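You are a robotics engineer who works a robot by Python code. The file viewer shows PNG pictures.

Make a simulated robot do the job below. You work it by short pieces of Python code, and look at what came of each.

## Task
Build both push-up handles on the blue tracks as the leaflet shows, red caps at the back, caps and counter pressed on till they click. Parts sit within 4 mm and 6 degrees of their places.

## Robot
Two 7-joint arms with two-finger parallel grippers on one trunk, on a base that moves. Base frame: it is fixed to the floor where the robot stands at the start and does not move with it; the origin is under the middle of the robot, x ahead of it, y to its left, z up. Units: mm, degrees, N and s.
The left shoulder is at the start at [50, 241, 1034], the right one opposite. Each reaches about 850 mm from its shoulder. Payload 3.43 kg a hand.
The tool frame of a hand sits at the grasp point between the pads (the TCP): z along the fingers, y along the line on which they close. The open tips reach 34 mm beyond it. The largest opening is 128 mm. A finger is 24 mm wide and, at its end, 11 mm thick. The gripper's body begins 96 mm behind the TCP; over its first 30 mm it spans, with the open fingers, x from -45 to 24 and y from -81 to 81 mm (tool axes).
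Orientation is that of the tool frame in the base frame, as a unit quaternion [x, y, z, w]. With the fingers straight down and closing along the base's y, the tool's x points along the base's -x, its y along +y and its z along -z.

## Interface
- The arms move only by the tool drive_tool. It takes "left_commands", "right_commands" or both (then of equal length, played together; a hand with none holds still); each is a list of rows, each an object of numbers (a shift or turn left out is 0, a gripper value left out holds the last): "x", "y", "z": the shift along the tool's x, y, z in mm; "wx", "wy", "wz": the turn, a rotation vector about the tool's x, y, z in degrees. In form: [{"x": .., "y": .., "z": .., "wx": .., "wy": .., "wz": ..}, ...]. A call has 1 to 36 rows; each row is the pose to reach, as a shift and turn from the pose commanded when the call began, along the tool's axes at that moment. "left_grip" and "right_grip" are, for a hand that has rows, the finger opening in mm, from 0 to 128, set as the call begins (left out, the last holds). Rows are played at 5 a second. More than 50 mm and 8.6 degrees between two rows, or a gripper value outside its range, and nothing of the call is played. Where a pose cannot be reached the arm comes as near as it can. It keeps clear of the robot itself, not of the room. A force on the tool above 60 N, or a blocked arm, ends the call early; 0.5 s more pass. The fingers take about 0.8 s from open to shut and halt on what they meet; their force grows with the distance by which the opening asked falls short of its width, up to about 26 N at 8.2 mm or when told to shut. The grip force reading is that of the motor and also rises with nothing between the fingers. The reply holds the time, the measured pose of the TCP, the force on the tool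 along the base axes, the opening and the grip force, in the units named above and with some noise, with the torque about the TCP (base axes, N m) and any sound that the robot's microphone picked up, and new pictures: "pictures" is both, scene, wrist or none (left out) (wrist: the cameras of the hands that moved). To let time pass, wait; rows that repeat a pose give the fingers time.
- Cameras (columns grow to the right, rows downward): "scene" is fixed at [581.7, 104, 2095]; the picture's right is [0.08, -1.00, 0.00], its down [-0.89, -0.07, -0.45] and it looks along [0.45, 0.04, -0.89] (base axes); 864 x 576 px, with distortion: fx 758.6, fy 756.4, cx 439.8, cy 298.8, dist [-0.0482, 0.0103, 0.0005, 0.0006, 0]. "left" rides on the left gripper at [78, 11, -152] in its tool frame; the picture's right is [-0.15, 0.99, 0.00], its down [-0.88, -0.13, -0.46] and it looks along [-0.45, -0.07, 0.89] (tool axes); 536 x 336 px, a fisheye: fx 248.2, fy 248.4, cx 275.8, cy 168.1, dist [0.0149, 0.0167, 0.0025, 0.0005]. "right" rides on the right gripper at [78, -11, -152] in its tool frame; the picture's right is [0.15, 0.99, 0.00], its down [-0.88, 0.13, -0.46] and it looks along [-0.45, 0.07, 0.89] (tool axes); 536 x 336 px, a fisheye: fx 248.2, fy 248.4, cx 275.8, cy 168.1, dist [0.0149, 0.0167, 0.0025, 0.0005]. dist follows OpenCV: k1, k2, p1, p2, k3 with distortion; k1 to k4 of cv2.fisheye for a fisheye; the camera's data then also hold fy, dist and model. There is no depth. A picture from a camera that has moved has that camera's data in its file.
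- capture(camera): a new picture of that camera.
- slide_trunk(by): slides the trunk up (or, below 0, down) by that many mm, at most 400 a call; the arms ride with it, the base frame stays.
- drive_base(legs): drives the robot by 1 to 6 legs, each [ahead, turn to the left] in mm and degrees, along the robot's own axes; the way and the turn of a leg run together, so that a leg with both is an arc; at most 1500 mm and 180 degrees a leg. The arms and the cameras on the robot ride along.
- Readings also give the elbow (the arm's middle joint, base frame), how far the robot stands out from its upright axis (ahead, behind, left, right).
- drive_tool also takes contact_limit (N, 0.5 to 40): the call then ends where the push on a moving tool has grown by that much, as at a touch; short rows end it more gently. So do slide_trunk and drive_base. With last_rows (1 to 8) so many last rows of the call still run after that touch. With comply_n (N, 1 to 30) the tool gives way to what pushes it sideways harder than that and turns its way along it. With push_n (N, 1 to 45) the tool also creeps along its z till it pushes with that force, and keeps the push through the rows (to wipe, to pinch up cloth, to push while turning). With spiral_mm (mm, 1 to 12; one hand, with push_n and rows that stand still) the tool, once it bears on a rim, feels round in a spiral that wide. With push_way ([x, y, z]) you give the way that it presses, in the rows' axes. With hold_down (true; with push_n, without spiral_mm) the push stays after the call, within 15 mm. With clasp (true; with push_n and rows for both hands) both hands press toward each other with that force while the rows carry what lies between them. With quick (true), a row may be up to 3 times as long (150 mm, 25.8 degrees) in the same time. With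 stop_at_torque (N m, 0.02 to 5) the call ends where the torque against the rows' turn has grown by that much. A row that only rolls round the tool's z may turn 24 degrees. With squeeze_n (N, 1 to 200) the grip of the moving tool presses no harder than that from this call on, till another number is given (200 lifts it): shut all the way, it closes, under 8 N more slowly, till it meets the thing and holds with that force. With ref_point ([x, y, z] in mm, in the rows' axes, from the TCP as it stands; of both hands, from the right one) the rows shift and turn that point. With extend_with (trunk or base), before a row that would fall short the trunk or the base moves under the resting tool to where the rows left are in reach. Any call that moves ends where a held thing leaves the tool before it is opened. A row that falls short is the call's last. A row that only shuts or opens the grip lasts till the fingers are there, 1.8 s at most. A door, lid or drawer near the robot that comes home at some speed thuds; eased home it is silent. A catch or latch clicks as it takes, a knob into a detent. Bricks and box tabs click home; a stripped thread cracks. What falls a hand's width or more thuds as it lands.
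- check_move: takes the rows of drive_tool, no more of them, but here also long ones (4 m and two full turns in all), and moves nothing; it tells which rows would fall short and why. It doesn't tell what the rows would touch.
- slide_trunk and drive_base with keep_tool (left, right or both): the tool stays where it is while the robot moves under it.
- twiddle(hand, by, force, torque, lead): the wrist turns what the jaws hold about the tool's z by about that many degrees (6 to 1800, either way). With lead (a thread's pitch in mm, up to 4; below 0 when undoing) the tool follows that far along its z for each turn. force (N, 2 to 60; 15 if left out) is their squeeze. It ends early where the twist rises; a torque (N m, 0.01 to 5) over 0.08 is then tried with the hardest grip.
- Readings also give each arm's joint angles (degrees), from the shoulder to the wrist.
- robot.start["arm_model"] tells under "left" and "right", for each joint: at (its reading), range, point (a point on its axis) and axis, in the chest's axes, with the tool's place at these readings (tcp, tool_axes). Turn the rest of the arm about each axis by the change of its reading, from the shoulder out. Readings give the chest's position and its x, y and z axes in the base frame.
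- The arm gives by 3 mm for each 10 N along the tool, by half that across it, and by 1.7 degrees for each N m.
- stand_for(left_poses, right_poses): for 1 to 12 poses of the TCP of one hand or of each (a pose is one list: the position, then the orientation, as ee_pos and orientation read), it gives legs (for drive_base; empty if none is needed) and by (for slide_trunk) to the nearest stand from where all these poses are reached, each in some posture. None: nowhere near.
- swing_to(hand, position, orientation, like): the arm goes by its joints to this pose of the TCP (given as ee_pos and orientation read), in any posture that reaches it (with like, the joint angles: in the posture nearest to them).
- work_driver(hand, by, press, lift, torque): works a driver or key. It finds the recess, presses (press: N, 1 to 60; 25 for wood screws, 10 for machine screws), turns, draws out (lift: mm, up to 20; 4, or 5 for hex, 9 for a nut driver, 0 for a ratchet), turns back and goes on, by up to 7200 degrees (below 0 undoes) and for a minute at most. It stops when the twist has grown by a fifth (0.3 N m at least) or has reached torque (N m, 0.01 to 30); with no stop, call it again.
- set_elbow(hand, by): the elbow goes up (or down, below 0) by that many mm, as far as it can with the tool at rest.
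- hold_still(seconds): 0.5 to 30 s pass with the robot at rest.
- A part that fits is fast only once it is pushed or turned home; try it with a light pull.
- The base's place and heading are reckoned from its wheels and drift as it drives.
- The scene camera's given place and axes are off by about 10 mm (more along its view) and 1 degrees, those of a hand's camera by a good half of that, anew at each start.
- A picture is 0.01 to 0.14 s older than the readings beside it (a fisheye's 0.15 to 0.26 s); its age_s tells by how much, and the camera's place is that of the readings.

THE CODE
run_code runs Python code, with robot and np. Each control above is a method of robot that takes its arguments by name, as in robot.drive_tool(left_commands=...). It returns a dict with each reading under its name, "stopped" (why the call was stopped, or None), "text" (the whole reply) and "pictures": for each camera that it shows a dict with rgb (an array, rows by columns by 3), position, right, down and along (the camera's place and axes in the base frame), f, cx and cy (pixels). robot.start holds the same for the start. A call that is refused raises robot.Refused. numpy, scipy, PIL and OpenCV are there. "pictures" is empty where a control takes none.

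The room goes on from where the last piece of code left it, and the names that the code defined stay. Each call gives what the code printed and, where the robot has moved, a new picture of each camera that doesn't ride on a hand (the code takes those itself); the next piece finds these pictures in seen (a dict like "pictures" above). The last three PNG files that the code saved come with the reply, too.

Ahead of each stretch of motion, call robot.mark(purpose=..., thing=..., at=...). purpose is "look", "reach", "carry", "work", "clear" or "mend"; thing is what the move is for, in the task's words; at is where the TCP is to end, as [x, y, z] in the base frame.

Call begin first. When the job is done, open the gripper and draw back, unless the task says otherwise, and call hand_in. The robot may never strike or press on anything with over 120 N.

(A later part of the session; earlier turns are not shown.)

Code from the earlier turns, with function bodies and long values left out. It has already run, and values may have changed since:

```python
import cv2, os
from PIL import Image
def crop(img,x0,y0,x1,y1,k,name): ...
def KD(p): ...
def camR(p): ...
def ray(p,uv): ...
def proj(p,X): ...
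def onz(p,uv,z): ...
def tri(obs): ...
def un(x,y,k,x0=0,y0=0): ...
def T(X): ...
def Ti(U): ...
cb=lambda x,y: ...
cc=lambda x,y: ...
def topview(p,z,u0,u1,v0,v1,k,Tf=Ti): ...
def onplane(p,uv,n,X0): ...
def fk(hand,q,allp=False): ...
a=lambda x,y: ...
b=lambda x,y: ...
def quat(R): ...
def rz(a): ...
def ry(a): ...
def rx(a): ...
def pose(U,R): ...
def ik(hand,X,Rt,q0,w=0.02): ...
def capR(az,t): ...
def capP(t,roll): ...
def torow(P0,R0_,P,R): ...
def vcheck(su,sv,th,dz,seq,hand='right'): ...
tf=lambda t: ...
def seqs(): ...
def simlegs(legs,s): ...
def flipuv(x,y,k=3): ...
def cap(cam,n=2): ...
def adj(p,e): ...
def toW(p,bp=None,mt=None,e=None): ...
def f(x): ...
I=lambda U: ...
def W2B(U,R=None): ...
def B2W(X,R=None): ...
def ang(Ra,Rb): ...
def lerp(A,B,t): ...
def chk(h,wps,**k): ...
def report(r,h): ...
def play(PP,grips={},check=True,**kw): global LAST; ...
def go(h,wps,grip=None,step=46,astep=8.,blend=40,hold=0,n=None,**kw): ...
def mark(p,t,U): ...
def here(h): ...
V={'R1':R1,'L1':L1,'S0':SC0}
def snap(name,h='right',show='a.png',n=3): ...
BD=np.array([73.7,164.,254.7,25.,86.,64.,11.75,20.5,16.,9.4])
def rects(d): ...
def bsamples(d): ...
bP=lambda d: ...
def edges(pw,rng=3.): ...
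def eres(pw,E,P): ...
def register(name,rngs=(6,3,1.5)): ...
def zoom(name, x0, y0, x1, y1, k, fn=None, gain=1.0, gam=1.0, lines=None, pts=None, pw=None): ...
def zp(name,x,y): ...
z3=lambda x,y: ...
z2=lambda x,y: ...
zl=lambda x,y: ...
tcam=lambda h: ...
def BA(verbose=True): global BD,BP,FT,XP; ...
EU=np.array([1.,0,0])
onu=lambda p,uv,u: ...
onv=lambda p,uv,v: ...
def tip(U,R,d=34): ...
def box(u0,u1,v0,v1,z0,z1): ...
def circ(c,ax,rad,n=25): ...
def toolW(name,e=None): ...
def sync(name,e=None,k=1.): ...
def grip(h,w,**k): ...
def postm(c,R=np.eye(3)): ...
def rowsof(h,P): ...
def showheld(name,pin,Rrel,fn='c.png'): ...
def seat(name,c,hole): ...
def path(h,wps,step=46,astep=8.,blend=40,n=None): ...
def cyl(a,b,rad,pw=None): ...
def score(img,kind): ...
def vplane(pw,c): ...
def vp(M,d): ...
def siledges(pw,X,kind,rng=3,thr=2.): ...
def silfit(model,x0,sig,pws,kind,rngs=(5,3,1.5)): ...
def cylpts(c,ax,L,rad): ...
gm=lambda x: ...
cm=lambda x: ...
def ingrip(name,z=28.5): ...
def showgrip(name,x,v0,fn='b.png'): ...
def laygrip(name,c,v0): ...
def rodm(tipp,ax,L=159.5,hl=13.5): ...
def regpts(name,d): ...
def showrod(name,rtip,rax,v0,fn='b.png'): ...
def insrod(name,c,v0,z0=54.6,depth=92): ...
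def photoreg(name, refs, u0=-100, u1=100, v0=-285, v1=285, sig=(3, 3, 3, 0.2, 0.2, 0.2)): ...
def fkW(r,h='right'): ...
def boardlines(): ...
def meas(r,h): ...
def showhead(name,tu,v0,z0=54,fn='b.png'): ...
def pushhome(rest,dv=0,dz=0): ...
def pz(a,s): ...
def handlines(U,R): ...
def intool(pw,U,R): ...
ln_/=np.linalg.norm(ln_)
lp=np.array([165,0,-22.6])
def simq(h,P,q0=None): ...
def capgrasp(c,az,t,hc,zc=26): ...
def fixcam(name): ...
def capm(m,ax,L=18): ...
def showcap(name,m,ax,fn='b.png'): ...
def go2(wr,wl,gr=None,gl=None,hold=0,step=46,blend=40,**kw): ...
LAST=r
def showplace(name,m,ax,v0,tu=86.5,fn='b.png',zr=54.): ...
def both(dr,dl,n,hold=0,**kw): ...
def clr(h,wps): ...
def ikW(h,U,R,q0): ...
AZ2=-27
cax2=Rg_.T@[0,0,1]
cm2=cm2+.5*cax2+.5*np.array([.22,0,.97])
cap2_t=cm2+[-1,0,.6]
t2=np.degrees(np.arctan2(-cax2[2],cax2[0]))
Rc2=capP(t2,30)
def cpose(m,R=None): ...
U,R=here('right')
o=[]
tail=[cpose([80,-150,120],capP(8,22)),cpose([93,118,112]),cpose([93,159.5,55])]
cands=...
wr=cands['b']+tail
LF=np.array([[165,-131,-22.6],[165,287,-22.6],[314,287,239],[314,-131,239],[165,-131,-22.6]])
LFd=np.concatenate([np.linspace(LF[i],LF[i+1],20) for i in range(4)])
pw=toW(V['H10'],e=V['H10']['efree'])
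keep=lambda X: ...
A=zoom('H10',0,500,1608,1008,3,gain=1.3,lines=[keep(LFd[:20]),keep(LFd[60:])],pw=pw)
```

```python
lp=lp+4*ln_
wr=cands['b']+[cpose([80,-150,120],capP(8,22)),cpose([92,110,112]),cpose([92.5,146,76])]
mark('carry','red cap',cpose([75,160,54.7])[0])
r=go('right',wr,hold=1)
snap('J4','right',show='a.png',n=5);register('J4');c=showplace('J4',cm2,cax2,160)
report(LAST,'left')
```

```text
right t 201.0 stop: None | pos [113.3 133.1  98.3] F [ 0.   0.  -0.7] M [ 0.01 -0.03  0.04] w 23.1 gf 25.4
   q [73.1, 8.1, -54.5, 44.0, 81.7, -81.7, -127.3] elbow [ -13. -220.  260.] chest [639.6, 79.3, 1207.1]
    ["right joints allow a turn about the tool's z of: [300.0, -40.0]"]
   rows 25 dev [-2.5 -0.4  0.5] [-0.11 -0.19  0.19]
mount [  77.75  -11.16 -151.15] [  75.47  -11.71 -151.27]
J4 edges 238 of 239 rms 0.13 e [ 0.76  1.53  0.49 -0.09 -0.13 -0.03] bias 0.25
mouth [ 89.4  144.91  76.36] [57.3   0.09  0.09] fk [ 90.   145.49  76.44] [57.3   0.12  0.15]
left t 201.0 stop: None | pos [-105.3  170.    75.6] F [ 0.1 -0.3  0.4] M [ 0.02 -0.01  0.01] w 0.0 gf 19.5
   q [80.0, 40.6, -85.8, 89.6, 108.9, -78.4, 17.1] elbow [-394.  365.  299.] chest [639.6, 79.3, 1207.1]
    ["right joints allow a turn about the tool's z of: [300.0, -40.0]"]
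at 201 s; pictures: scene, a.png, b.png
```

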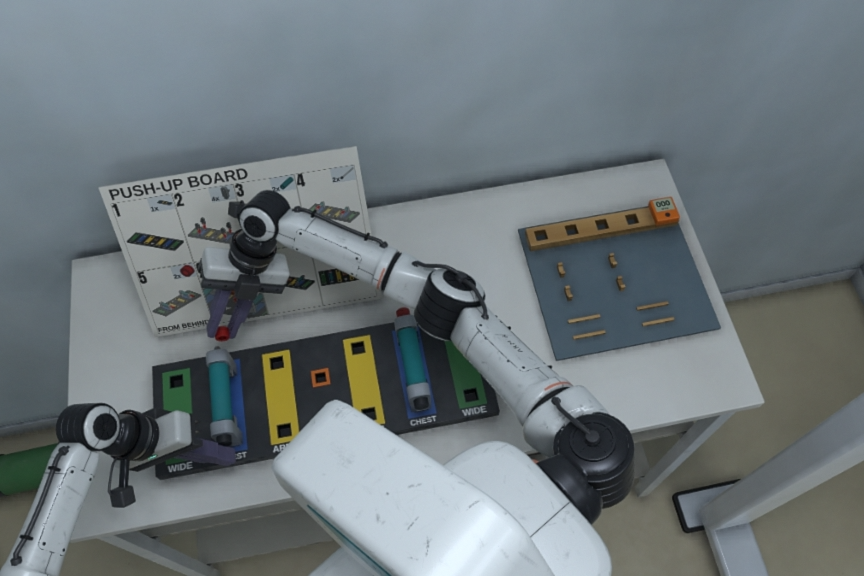

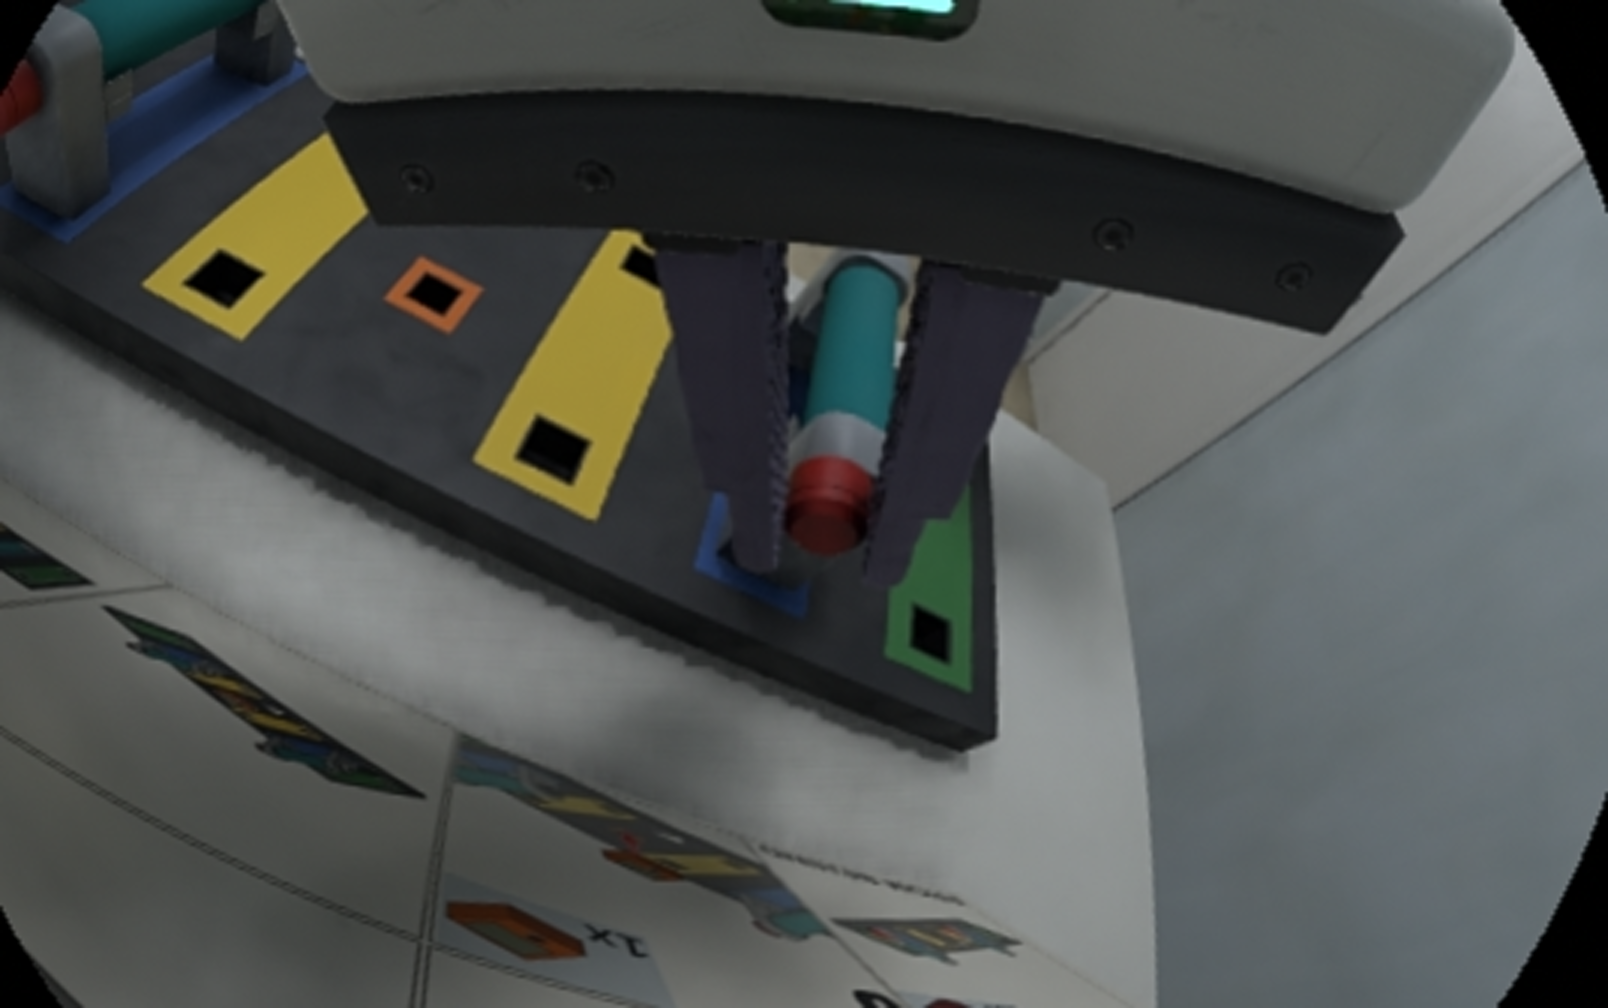

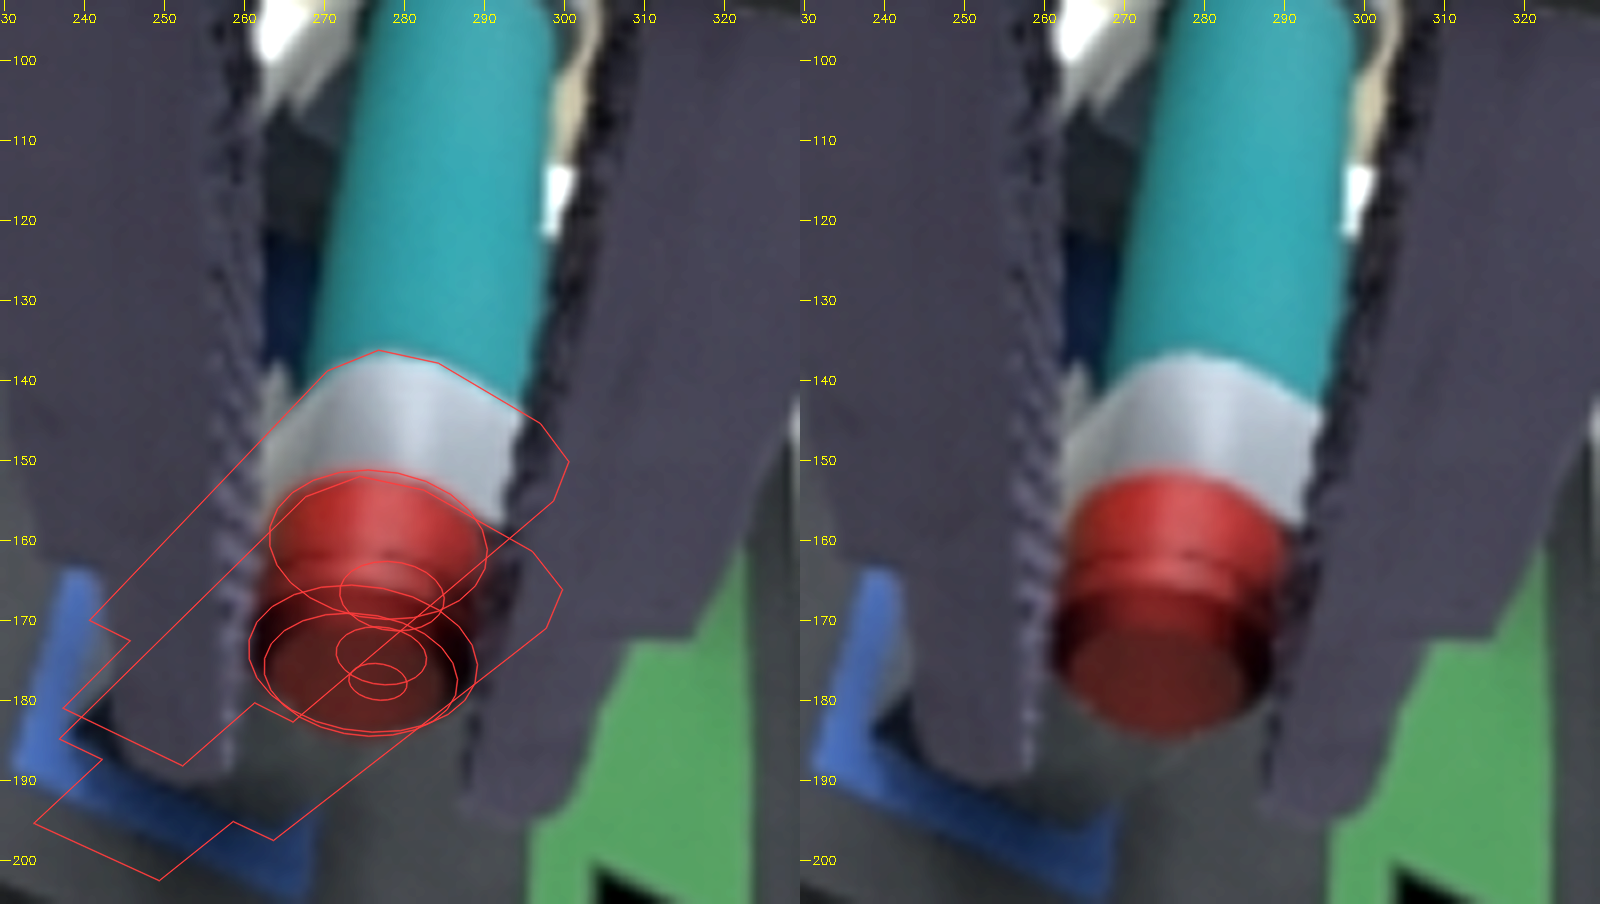

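```python
r=both([1.3,15.1,-21.8],[6,.3,-2],7,hold=1,contact_limit=3)
snap('J5','right',show=None,n=5);register('J5');c=showplace('J5',cm2,cax2,160)
```

```text
right t 203.0 stop: None | pos [115.3 148.3  75.3] F [-0.2 -0.4 -0.5] M [-0.04  0.02 -0.02] w 23.1 gf 25.8
   q [73.4, 3.5, -54.6, 35.1, 81.1, -79.1, -132.0] elbow [ -25. -198.  261.] chest [639.6, 79.4, 1207.0]
    ["left joints allow a turn about the tool's z of: [190.0, -160.0]", "right joints allow a turn about the tool's z of: [300.0, -40.0]"]
   rows 8 dev [-1.4 -0.2 -0.8] [-0.05 -0.1   0.16]
left t 203.0 stop: None | pos [-99.8 170.   73.2] F [ 0.5 -0.4 -0.1] M [-0.    0.03  0.04] w 0.0 gf 18.9
   q [79.8, 39.6, -85.8, 88.1, 108.8, -78.4, 16.5] elbow [-385.  366.  297.] chest [639.6, 79.4, 1207.0]
    ["left joints allow a turn about the tool's z of: [190.0, -160.0]", "right joints allow a turn about the tool's z of: [300.0, -40.0]"]
   rows 8 dev [-2.1 -0.8  1.4] [ 0.09 -0.12  0.03]
mount [  77.55  -12.81 -150.79] [  76.53  -12.75 -150.07]
J5 edges 187 of 189 rms 0.14 e [ 1.97  2.09  0.37  0.04 -0.06  0.07] bias 0.24
mouth [ 91.5  160.46  53.02] [57.3   0.04  0.26] fk [ 91.91 160.73  53.47] [57.3   0.13  0.09]
at 203 s; pictures: scene, b.png
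```

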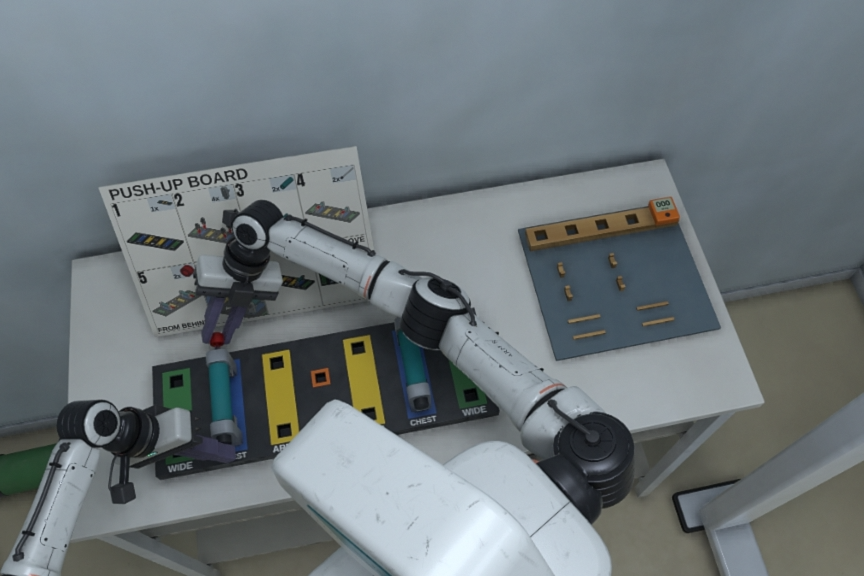

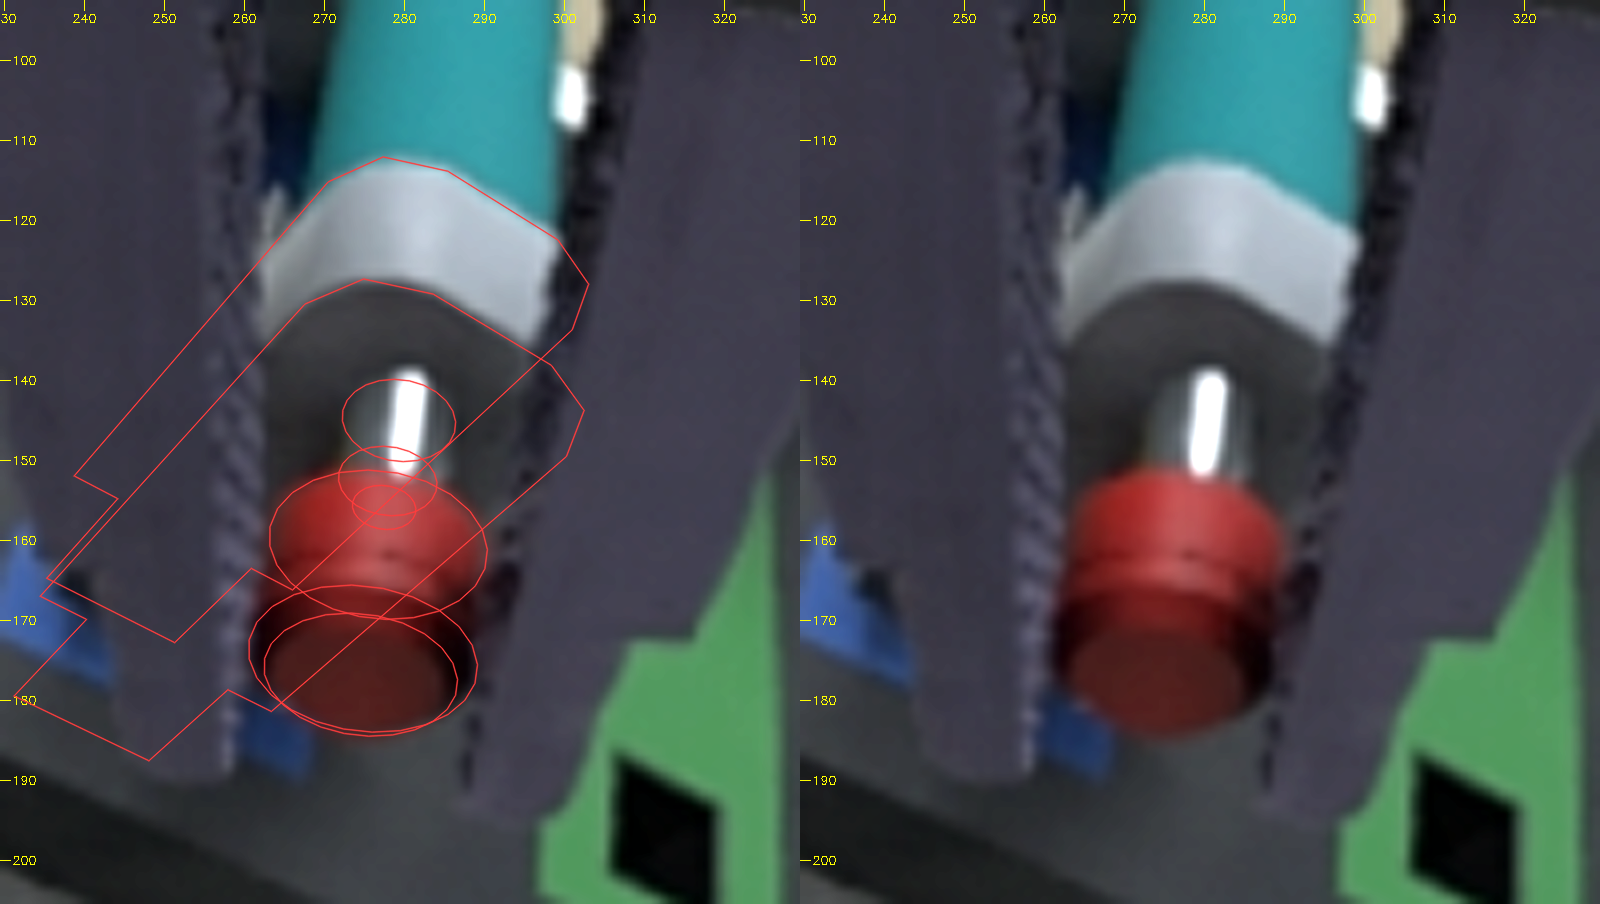

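```python
r=both([-3.6,0,1.5],[4.3,0,0],4,hold=1,contact_limit=3)
snap('J6','right',show=None,n=5);register('J6');c=showplace('J6',cm2,cax2,160)
```

```text
right t 204.5 stop: stopped in row 5 (left hand): the force on the tool changed by as much as was asked; the commanded pose now lies on the row's line, as far along as the tool got | pos [112.8 147.8  77.8] F [ 0.2 -1.  -0.3] M [-0.02 -0.02 -0.01] w 23.1 gf 25.8
   q [73.0, 4.2, -54.6, 37.2, 80.9, -79.3, -130.7] elbow [ -21. -201.  262.] chest [639.6, 79.3, 1207.0]
    ["left joints allow a turn about the tool's z of: [190.0, -160.0]", "right joints allow a turn about the tool's z of: [300.0, -40.0]", "stopped in row 5 (left hand): the force on the tool changed by as much as was asked; the commanded pose now lies on the row's line, as far along as the tool got"]
   rows 5 dev [-0.  -0.7  0.4] [-0.02 -0.12  0.11]
left t 204.5 stop: stopped in row 5 (left hand): the force on the tool changed by as much as was asked; the commanded pose now lies on the row's line, as far along as the tool got | pos [-97.2 169.9  73.1] F [0.  0.7 0.3] M [ 0.02  0.04 -0.02] w 0.0 gf 18.9
   q [79.8, 39.1, -85.7, 87.4, 108.8, -78.6, 16.4] elbow [-390.  365.  298.] chest [639.6, 79.3, 1207.0]
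    ["left joints allow a turn about the tool's z of: [190.0, -160.0]", "right joints allow a turn about the tool's z of: [300.0, -40.0]", "stopped in row 5 (left hand): the force on the tool changed by as much as was asked; the commanded pose now lies on the row's line, as far along as the tool got"]
   rows 5 dev [-3.2 -0.7  1. ] [ 0.08 -0.02  0.05]
mount [  77.75  -11.64 -148.6 ] [  77.77  -11.49 -148.69]
J6 edges 200 of 203 rms 0.14 e [ 0.94  1.56  0.03 -0.07 -0.19 -0.05] bias 0.25
mouth [ 88.71 160.81  53.98] [57.3   0.04  0.12] fk [ 89.42 160.21  55.96] [57.3   0.11  0.13]
at 205 s; pictures: scene, b.png
```

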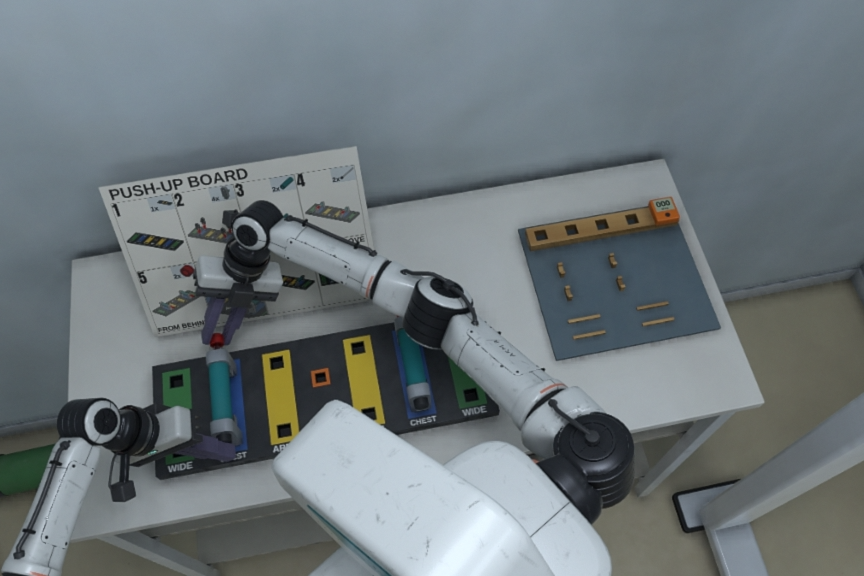

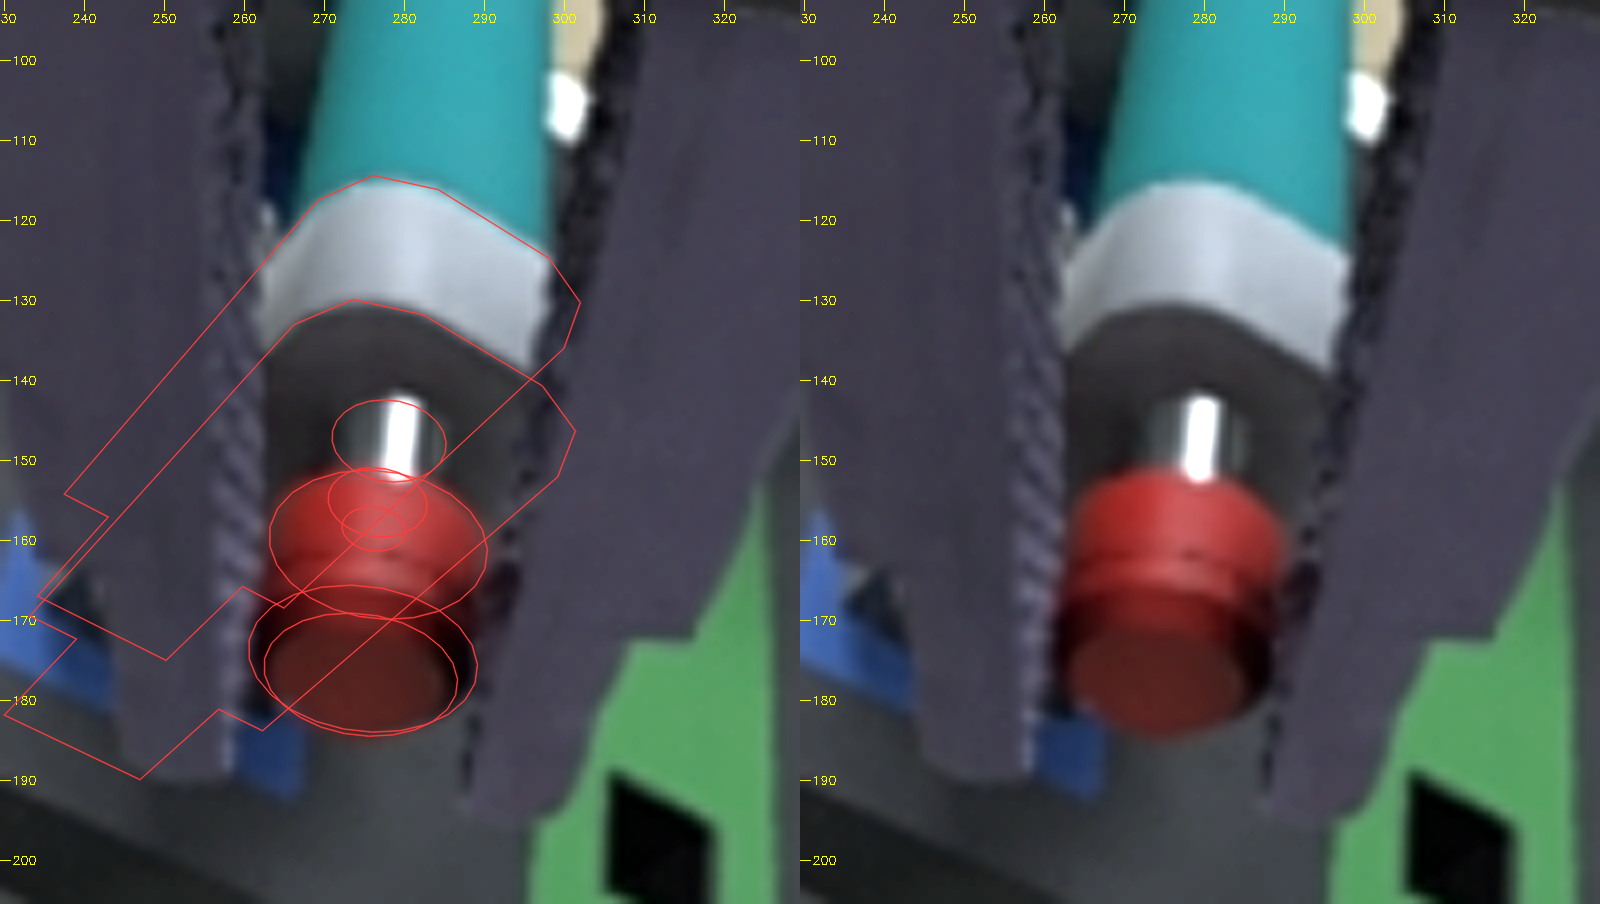

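```python
mark('work','red cap',here('right')[0]+[-14,0,0])
r=both([-16.5,-.2,0],[1.3,0,0],10,hold=1,contact_limit=8)
snap('J7','right',show=None,n=5);register('J7');c=showplace('J7',cm2,cax2,160)
```

```text
right t 206.9 stop: None | pos [ 98.2 147.2  78. ] F [ 4.7  0.4 -0.1] M [-0.02  0.02 -0.1 ] w 23.1 gf 26.5
   q [70.8, 6.5, -55.0, 45.0, 79.9, -79.2, -125.8] elbow [ -20. -215.  250.] chest [639.6, 79.2, 1207.1]
    ["left joints allow a turn about the tool's z of: [190.0, -160.0]", "right joints allow a turn about the tool's z of: [300.0, -40.0]", 'heard: snap']
   rows 11 dev [ 2.  -0.6  0.2] [-0.04 -0.19 -0.19]
left t 206.9 stop: None | pos [-96.9 169.7  73.1] F [-6.7 -0.4  1.4] M [-0.04  0.06 -0.04] w 0.0 gf 18.7
   q [79.8, 38.9, -85.7, 87.1, 108.9, -78.8, 16.2] elbow [-387.  361.  300.] chest [639.6, 79.2, 1207.1]
    ["left joints allow a turn about the tool's z of: [190.0, -160.0]", "right joints allow a turn about the tool's z of: [300.0, -40.0]", 'heard: snap']
   rows 11 dev [-1.  -0.   0.1] [-0.02  0.13 -0.12]
mount [  77.7   -11.29 -150.81] [  78.87  -10.86 -152.03]
J7 edges 236 of 239 rms 0.13 e [ 0.55 -0.09  1.46 -0.16 -0.2   0.01] bias 0.26
mouth [ 75.02 160.65  54.31] [57.3  -0.19  0.3 ] fk [ 74.99 159.69  56.08] [57.3  -0.08  0.33]
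at 207 s; pictures: scene, b.png
```

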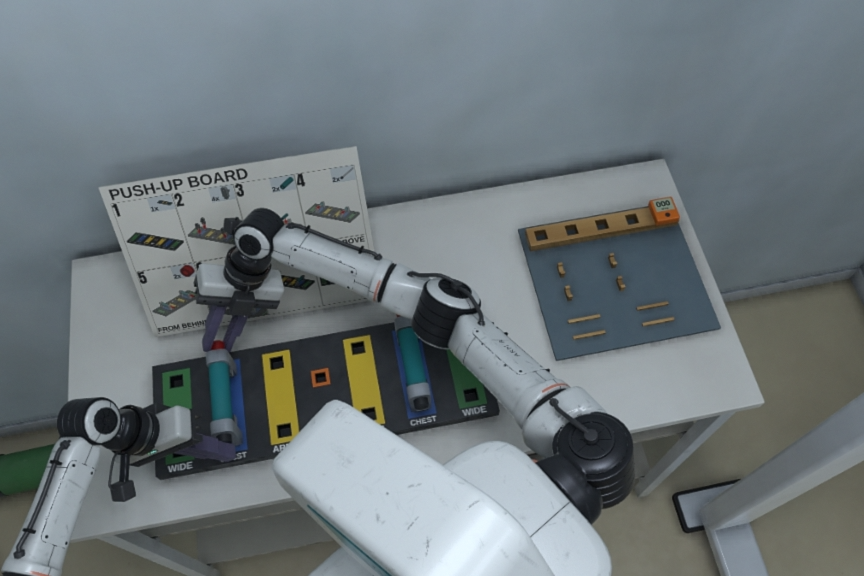

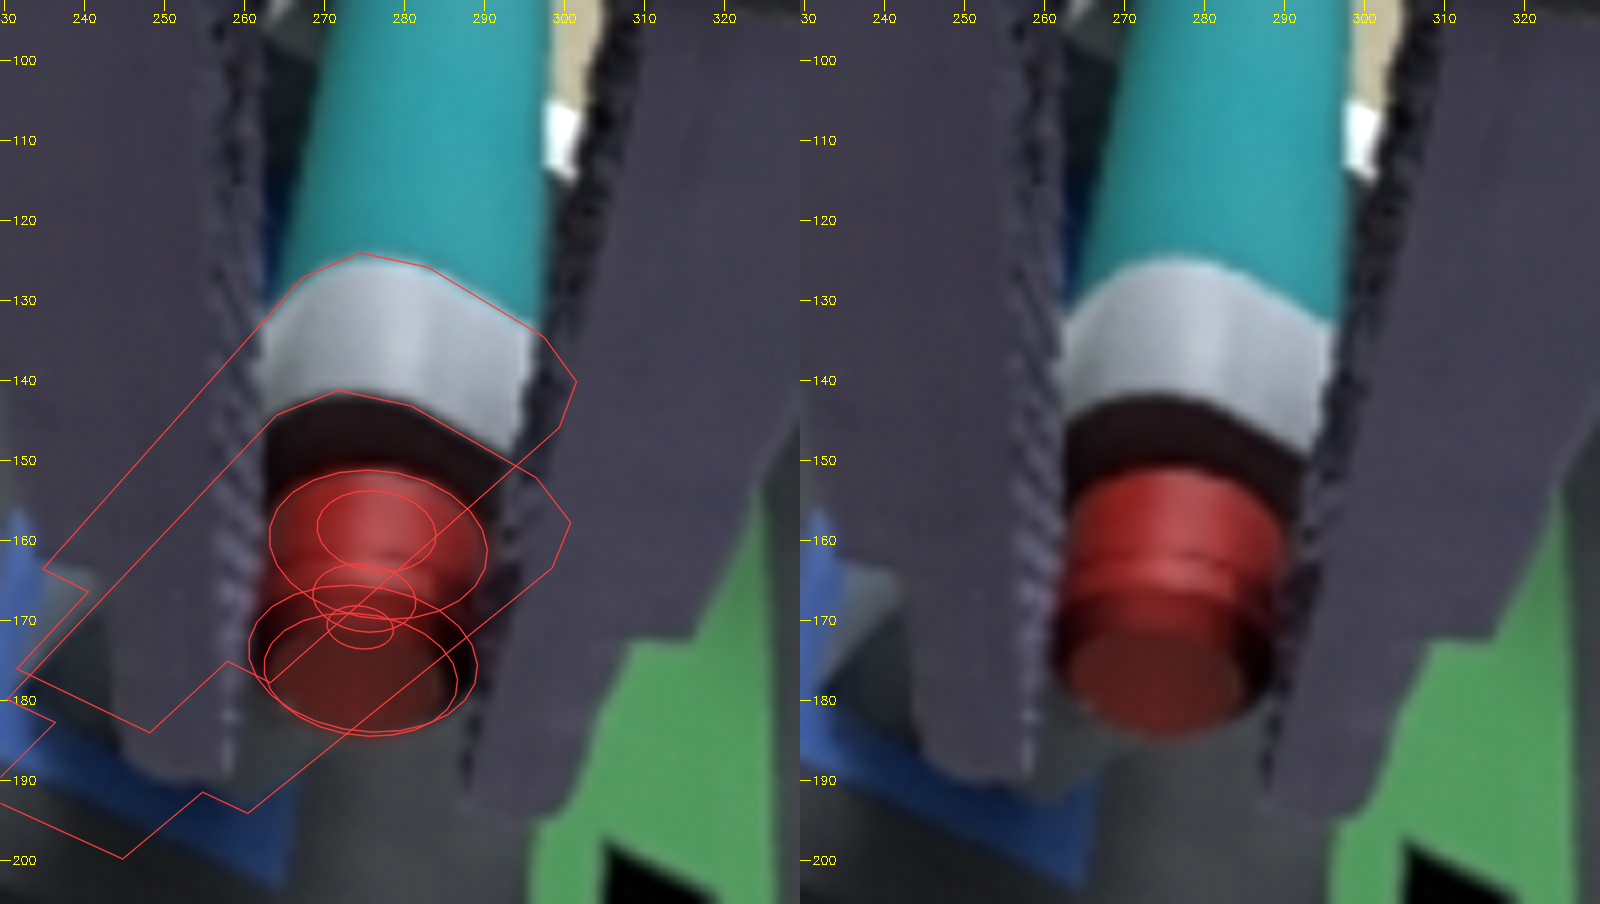

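```python
r=both([4.5,0,0],[-5,0,0],4,hold=2,contact_limit=11)
snap('J8','right',show='a.png',n=5);register('J8');c=showplace('J8',cm2,cax2,160)
```

```text
right t 208.3 stop: None | pos [ 98.6 148.9  77.9] F [-1.7 -0.6 -0.6] M [-0.01  0.07  0.02] w 23.1 gf 26.0
   q [71.2, 5.8, -54.8, 43.3, 80.3, -79.4, -127.0] elbow [ -18. -212.  253.] chest [639.4, 79.2, 1207.0]
    ["left joints allow a turn about the tool's z of: [190.0, -160.0]", "right joints allow a turn about the tool's z of: [300.0, -40.0]"]
   rows 6 dev [-2.1  1.1  0.1] [0.04 0.16 0.23]
left t 208.3 stop: None | pos [-101.3  169.6   73.2] F [-0.7 -0.1  0.2] M [0.03 0.01 0.  ] w 0.0 gf 18.9
   q [79.6, 39.8, -85.6, 88.5, 108.6, -78.4, 16.8] elbow [-390.  365.  296.] chest [639.4, 79.2, 1207.0]
    ["left joints allow a turn about the tool's z of: [190.0, -160.0]", "right joints allow a turn about the tool's z of: [300.0, -40.0]"]
   rows 6 dev [-0.4 -0.2  0.2] [ 0.01 -0.05  0.07]
mount [  78.28  -10.9  -149.99] [  77.63  -11.49 -149.37]
J8 edges 235 of 237 rms 0.12 e [ 1.08  1.1   1.22 -0.08 -0.14  0.09] bias 0.25
mouth [ 75.13 161.25  53.66] [57.3   0.16 -0.01] fk [ 75.19 161.22  56.17] [57.3   0.34 -0.02]
at 208 s; pictures: scene, a.png, b.png
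```

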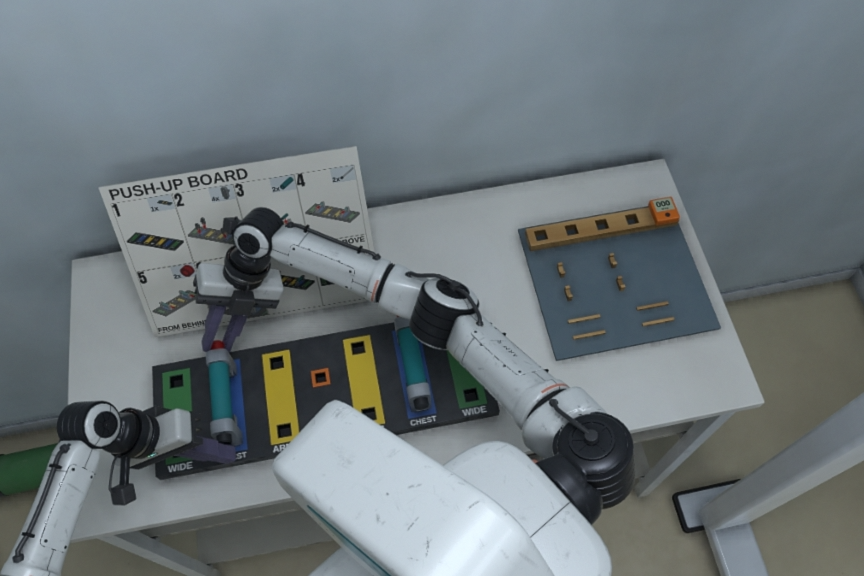

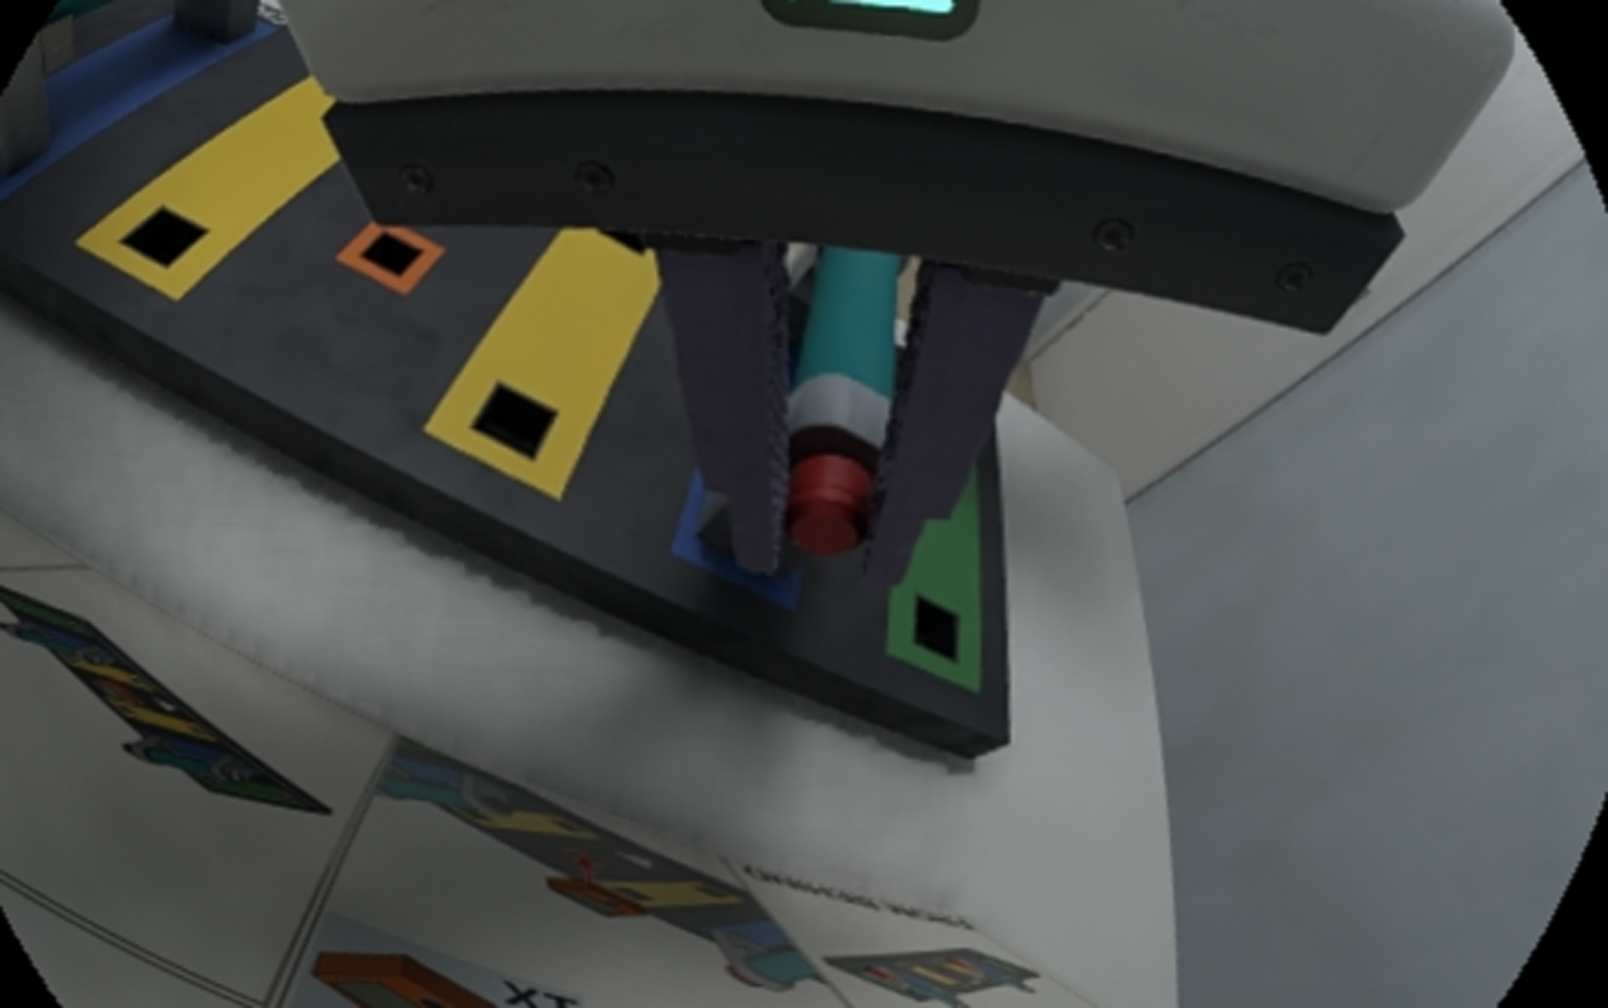

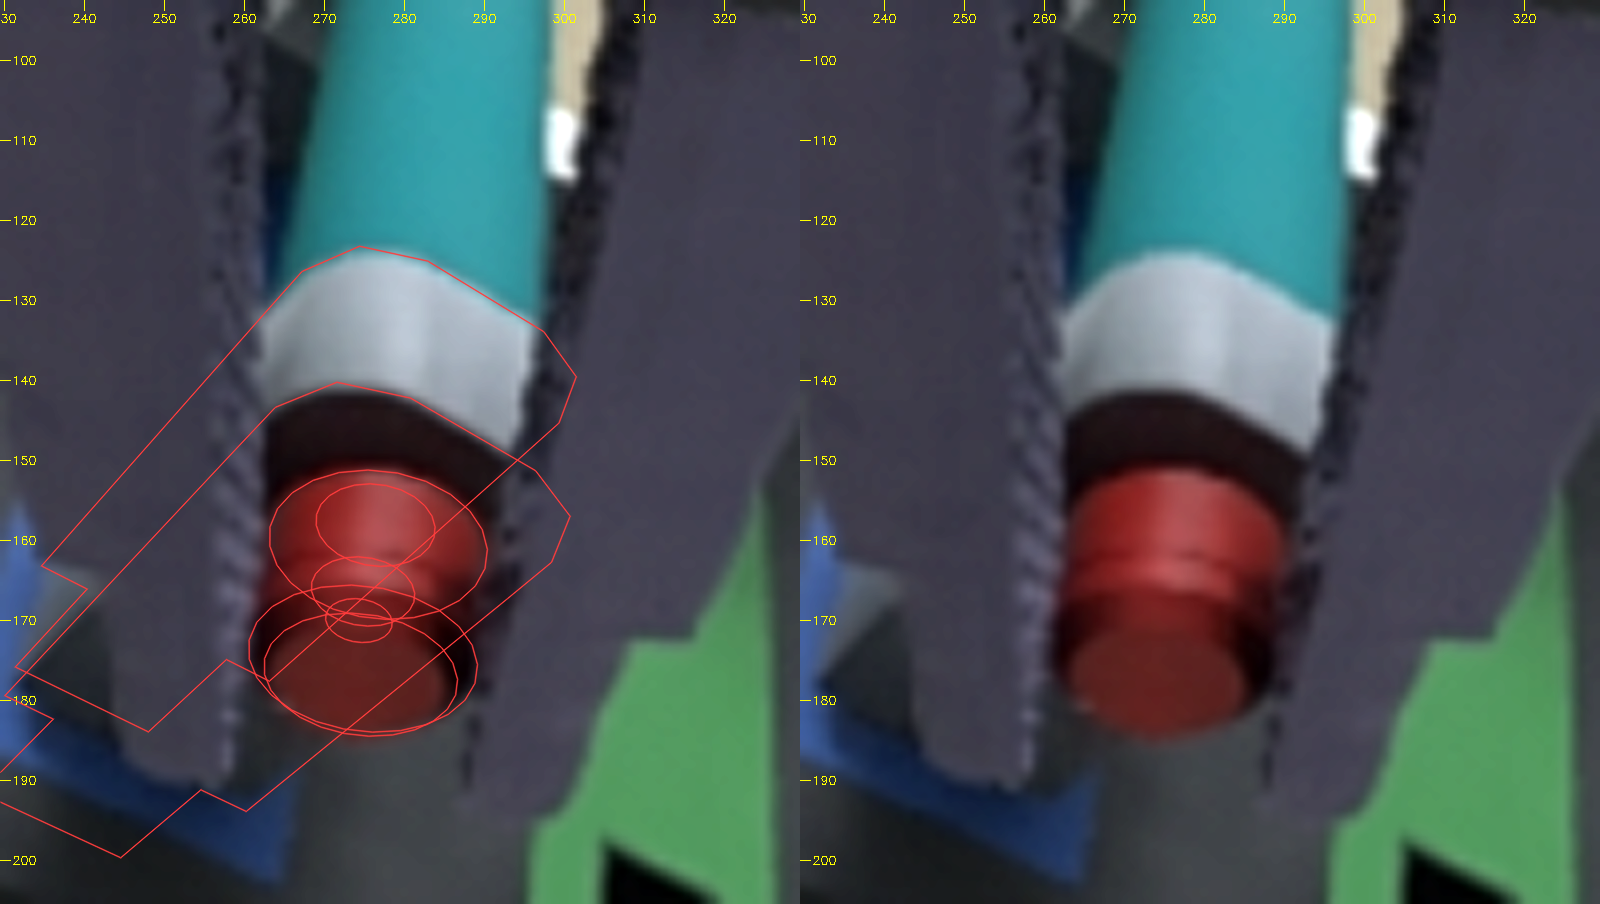

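```python
print(BD)
def cbox(x):
    c=np.array([x[0],x[1],0]);R=rz(x[2])
    return np.array([c+R@[sx*x[3]/2,sy*x[4]/2,z] for z in(x[5],x[6]) for sx,sy in((-1,-1),(1,-1),(1,1),(-1,1))])
def cl(x):
    B=cbox(x);return [B[[0,1,2,3,0]],B[[4,5,6,7,4]]]+[B[[i,i+4]] for i in range(4)]
xc=np.array([224,-688,0,48,45,3,20.])
def showc(names,x,fn='b.png',k=7,hw=36):
    o=[]
    for nm in names:
        pw=toW(V[nm]);uv=proj(pw,np.array([[x[0],x[1],12]]))[0]
        if V[nm]['cam']!='scene':
            uv=(np.array([535,335])-uv).round();uv=np.clip(uv,hw,[535-hw,335-hw]);b=[3*(uv[0]-hw),3*(uv[1]-hw),3*(uv[0]+hw),3*(uv[1]+hw)]
        else: uv=uv.round();b=[int(v) for v in(uv[0]-hw,uv[1]-hw,uv[0]+hw,uv[1]+hw)]
        A=zoom(nm,*b,k,gain=1.4,lines=cl(x));cv2.putText(A,nm,(40,60),0,.8,(255,255,255));o.append(A)
    while len(o)%3:o.append(o[0]*0)
    Image.fromarray(np.vstack([np.hstack(o[i:i+3]) for i in range(0,len(o),3)])).save(fn)
showc(['J1','J2','R6','G3','R7','R9','R12','G9','S20'],xc)
```

```text
[ 72.04 160.01 248.    23.88  82.81  62.45  11.54  20.    15.07   9.17]
at 208 s; pictures: b.png
```

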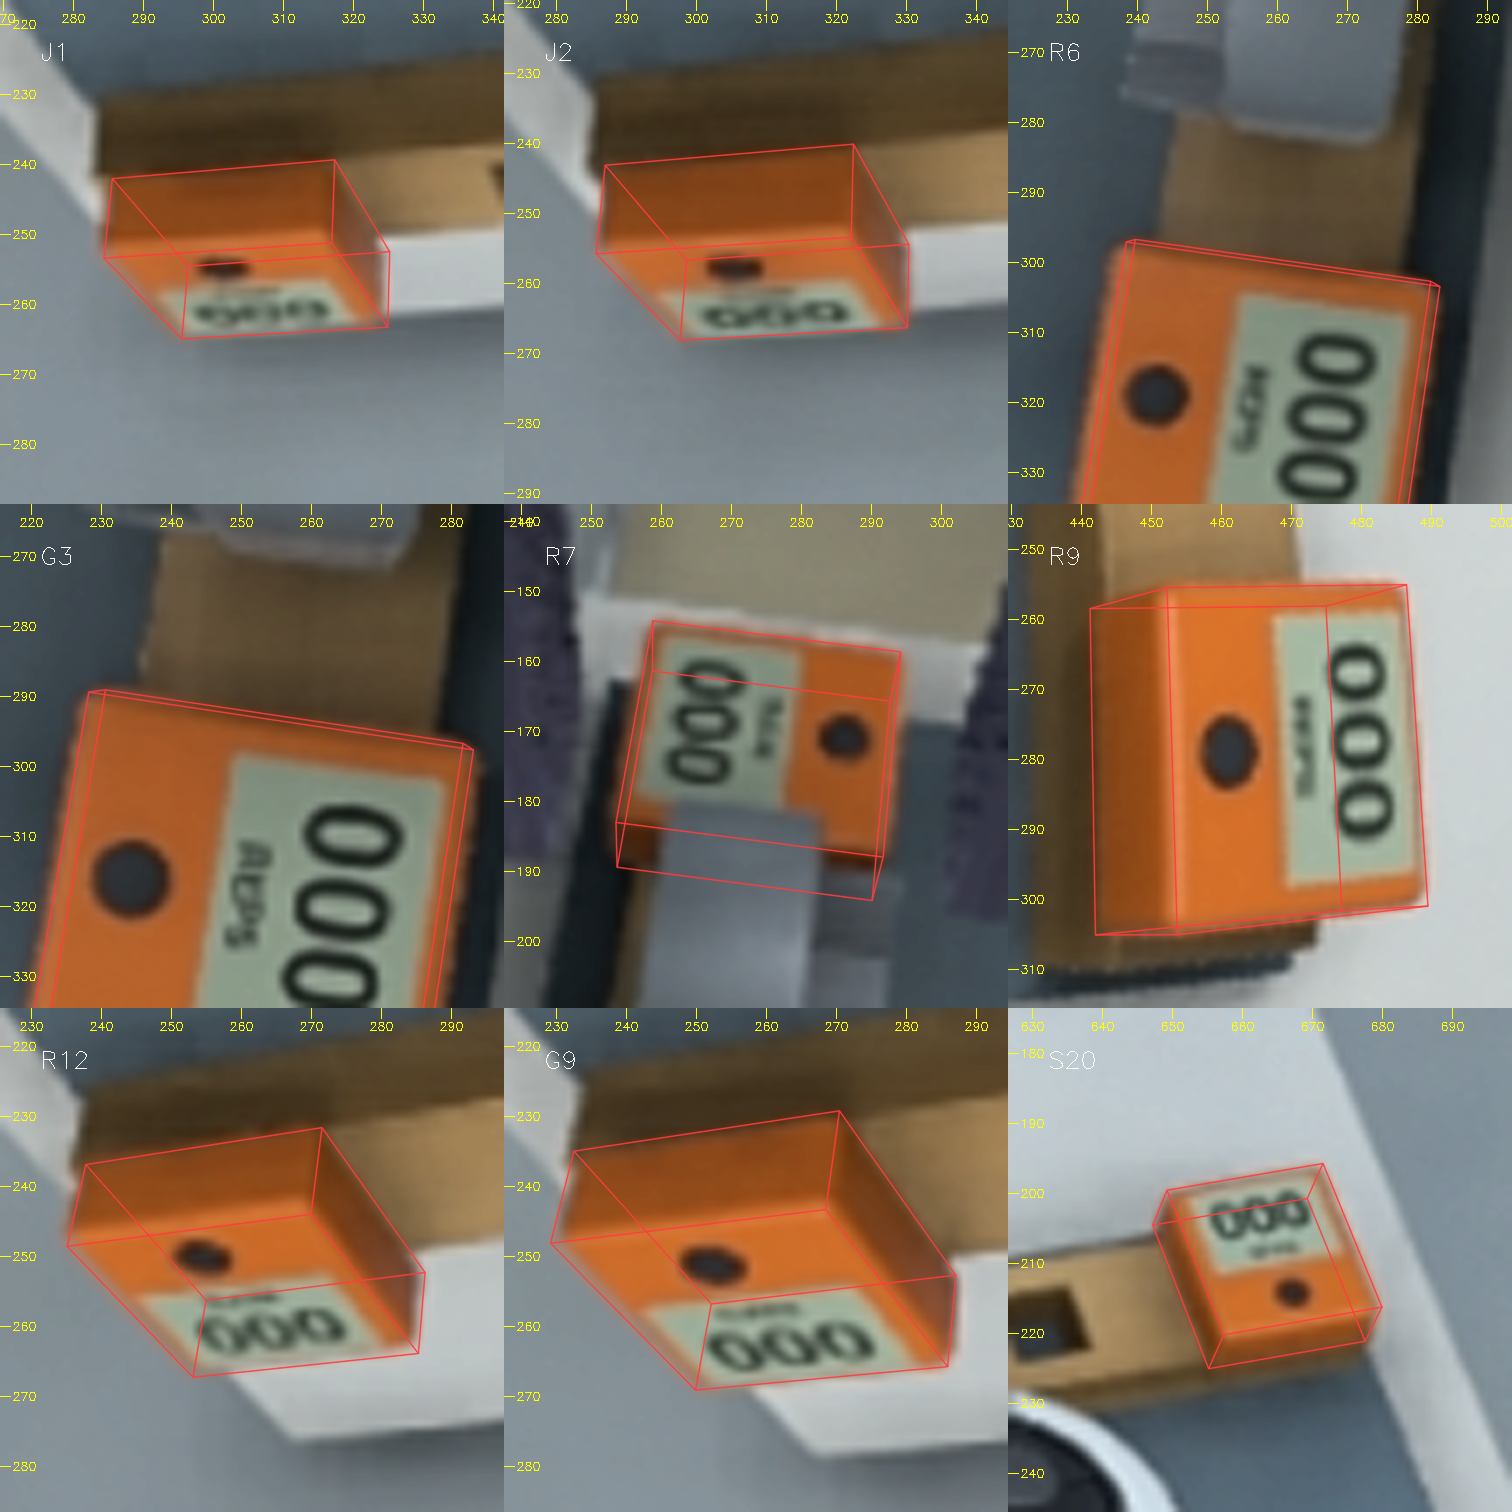

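```python
nms=['J1','J2','R9','R12','G9','S20','G3','R6']
try:
    xc=silfit(cbox,xc,[5,5,5,5,5,5,5],[toW(V[n]) for n in nms],'grey',rngs=(2.5,1.5))
except Exception as e: print(e)
showc(['J1','J2','R6','G3','R7','R9','R12','G9','S20'],xc)
pw=toW(V['J2'])
for px in [(1075,730),(1220,711),(1362,686),(1495,656)]:
    uv=np.array([535,335])-(np.array(px)+.5)/3+.5;print(onz(pw,uv,xc[5]))
pw=toW(V['S20']);print(onz(pw,np.array([632.2,218.5]),xc[5]))
```

```text
fit [ 224.1  -687.9     0.06   49.52   44.7     4.13   19.05] n [67, 76, 107, 78, 84, 20, 89, 72] rms 0.35
[ 217.1  -624.99    4.13]
[ 218.49 -566.15    4.13]
[ 219.17 -506.83    4.13]
[ 218.3  -447.53    4.13]
[ 222.23 -626.57    4.13]
at 208 s; pictures: b.png
```

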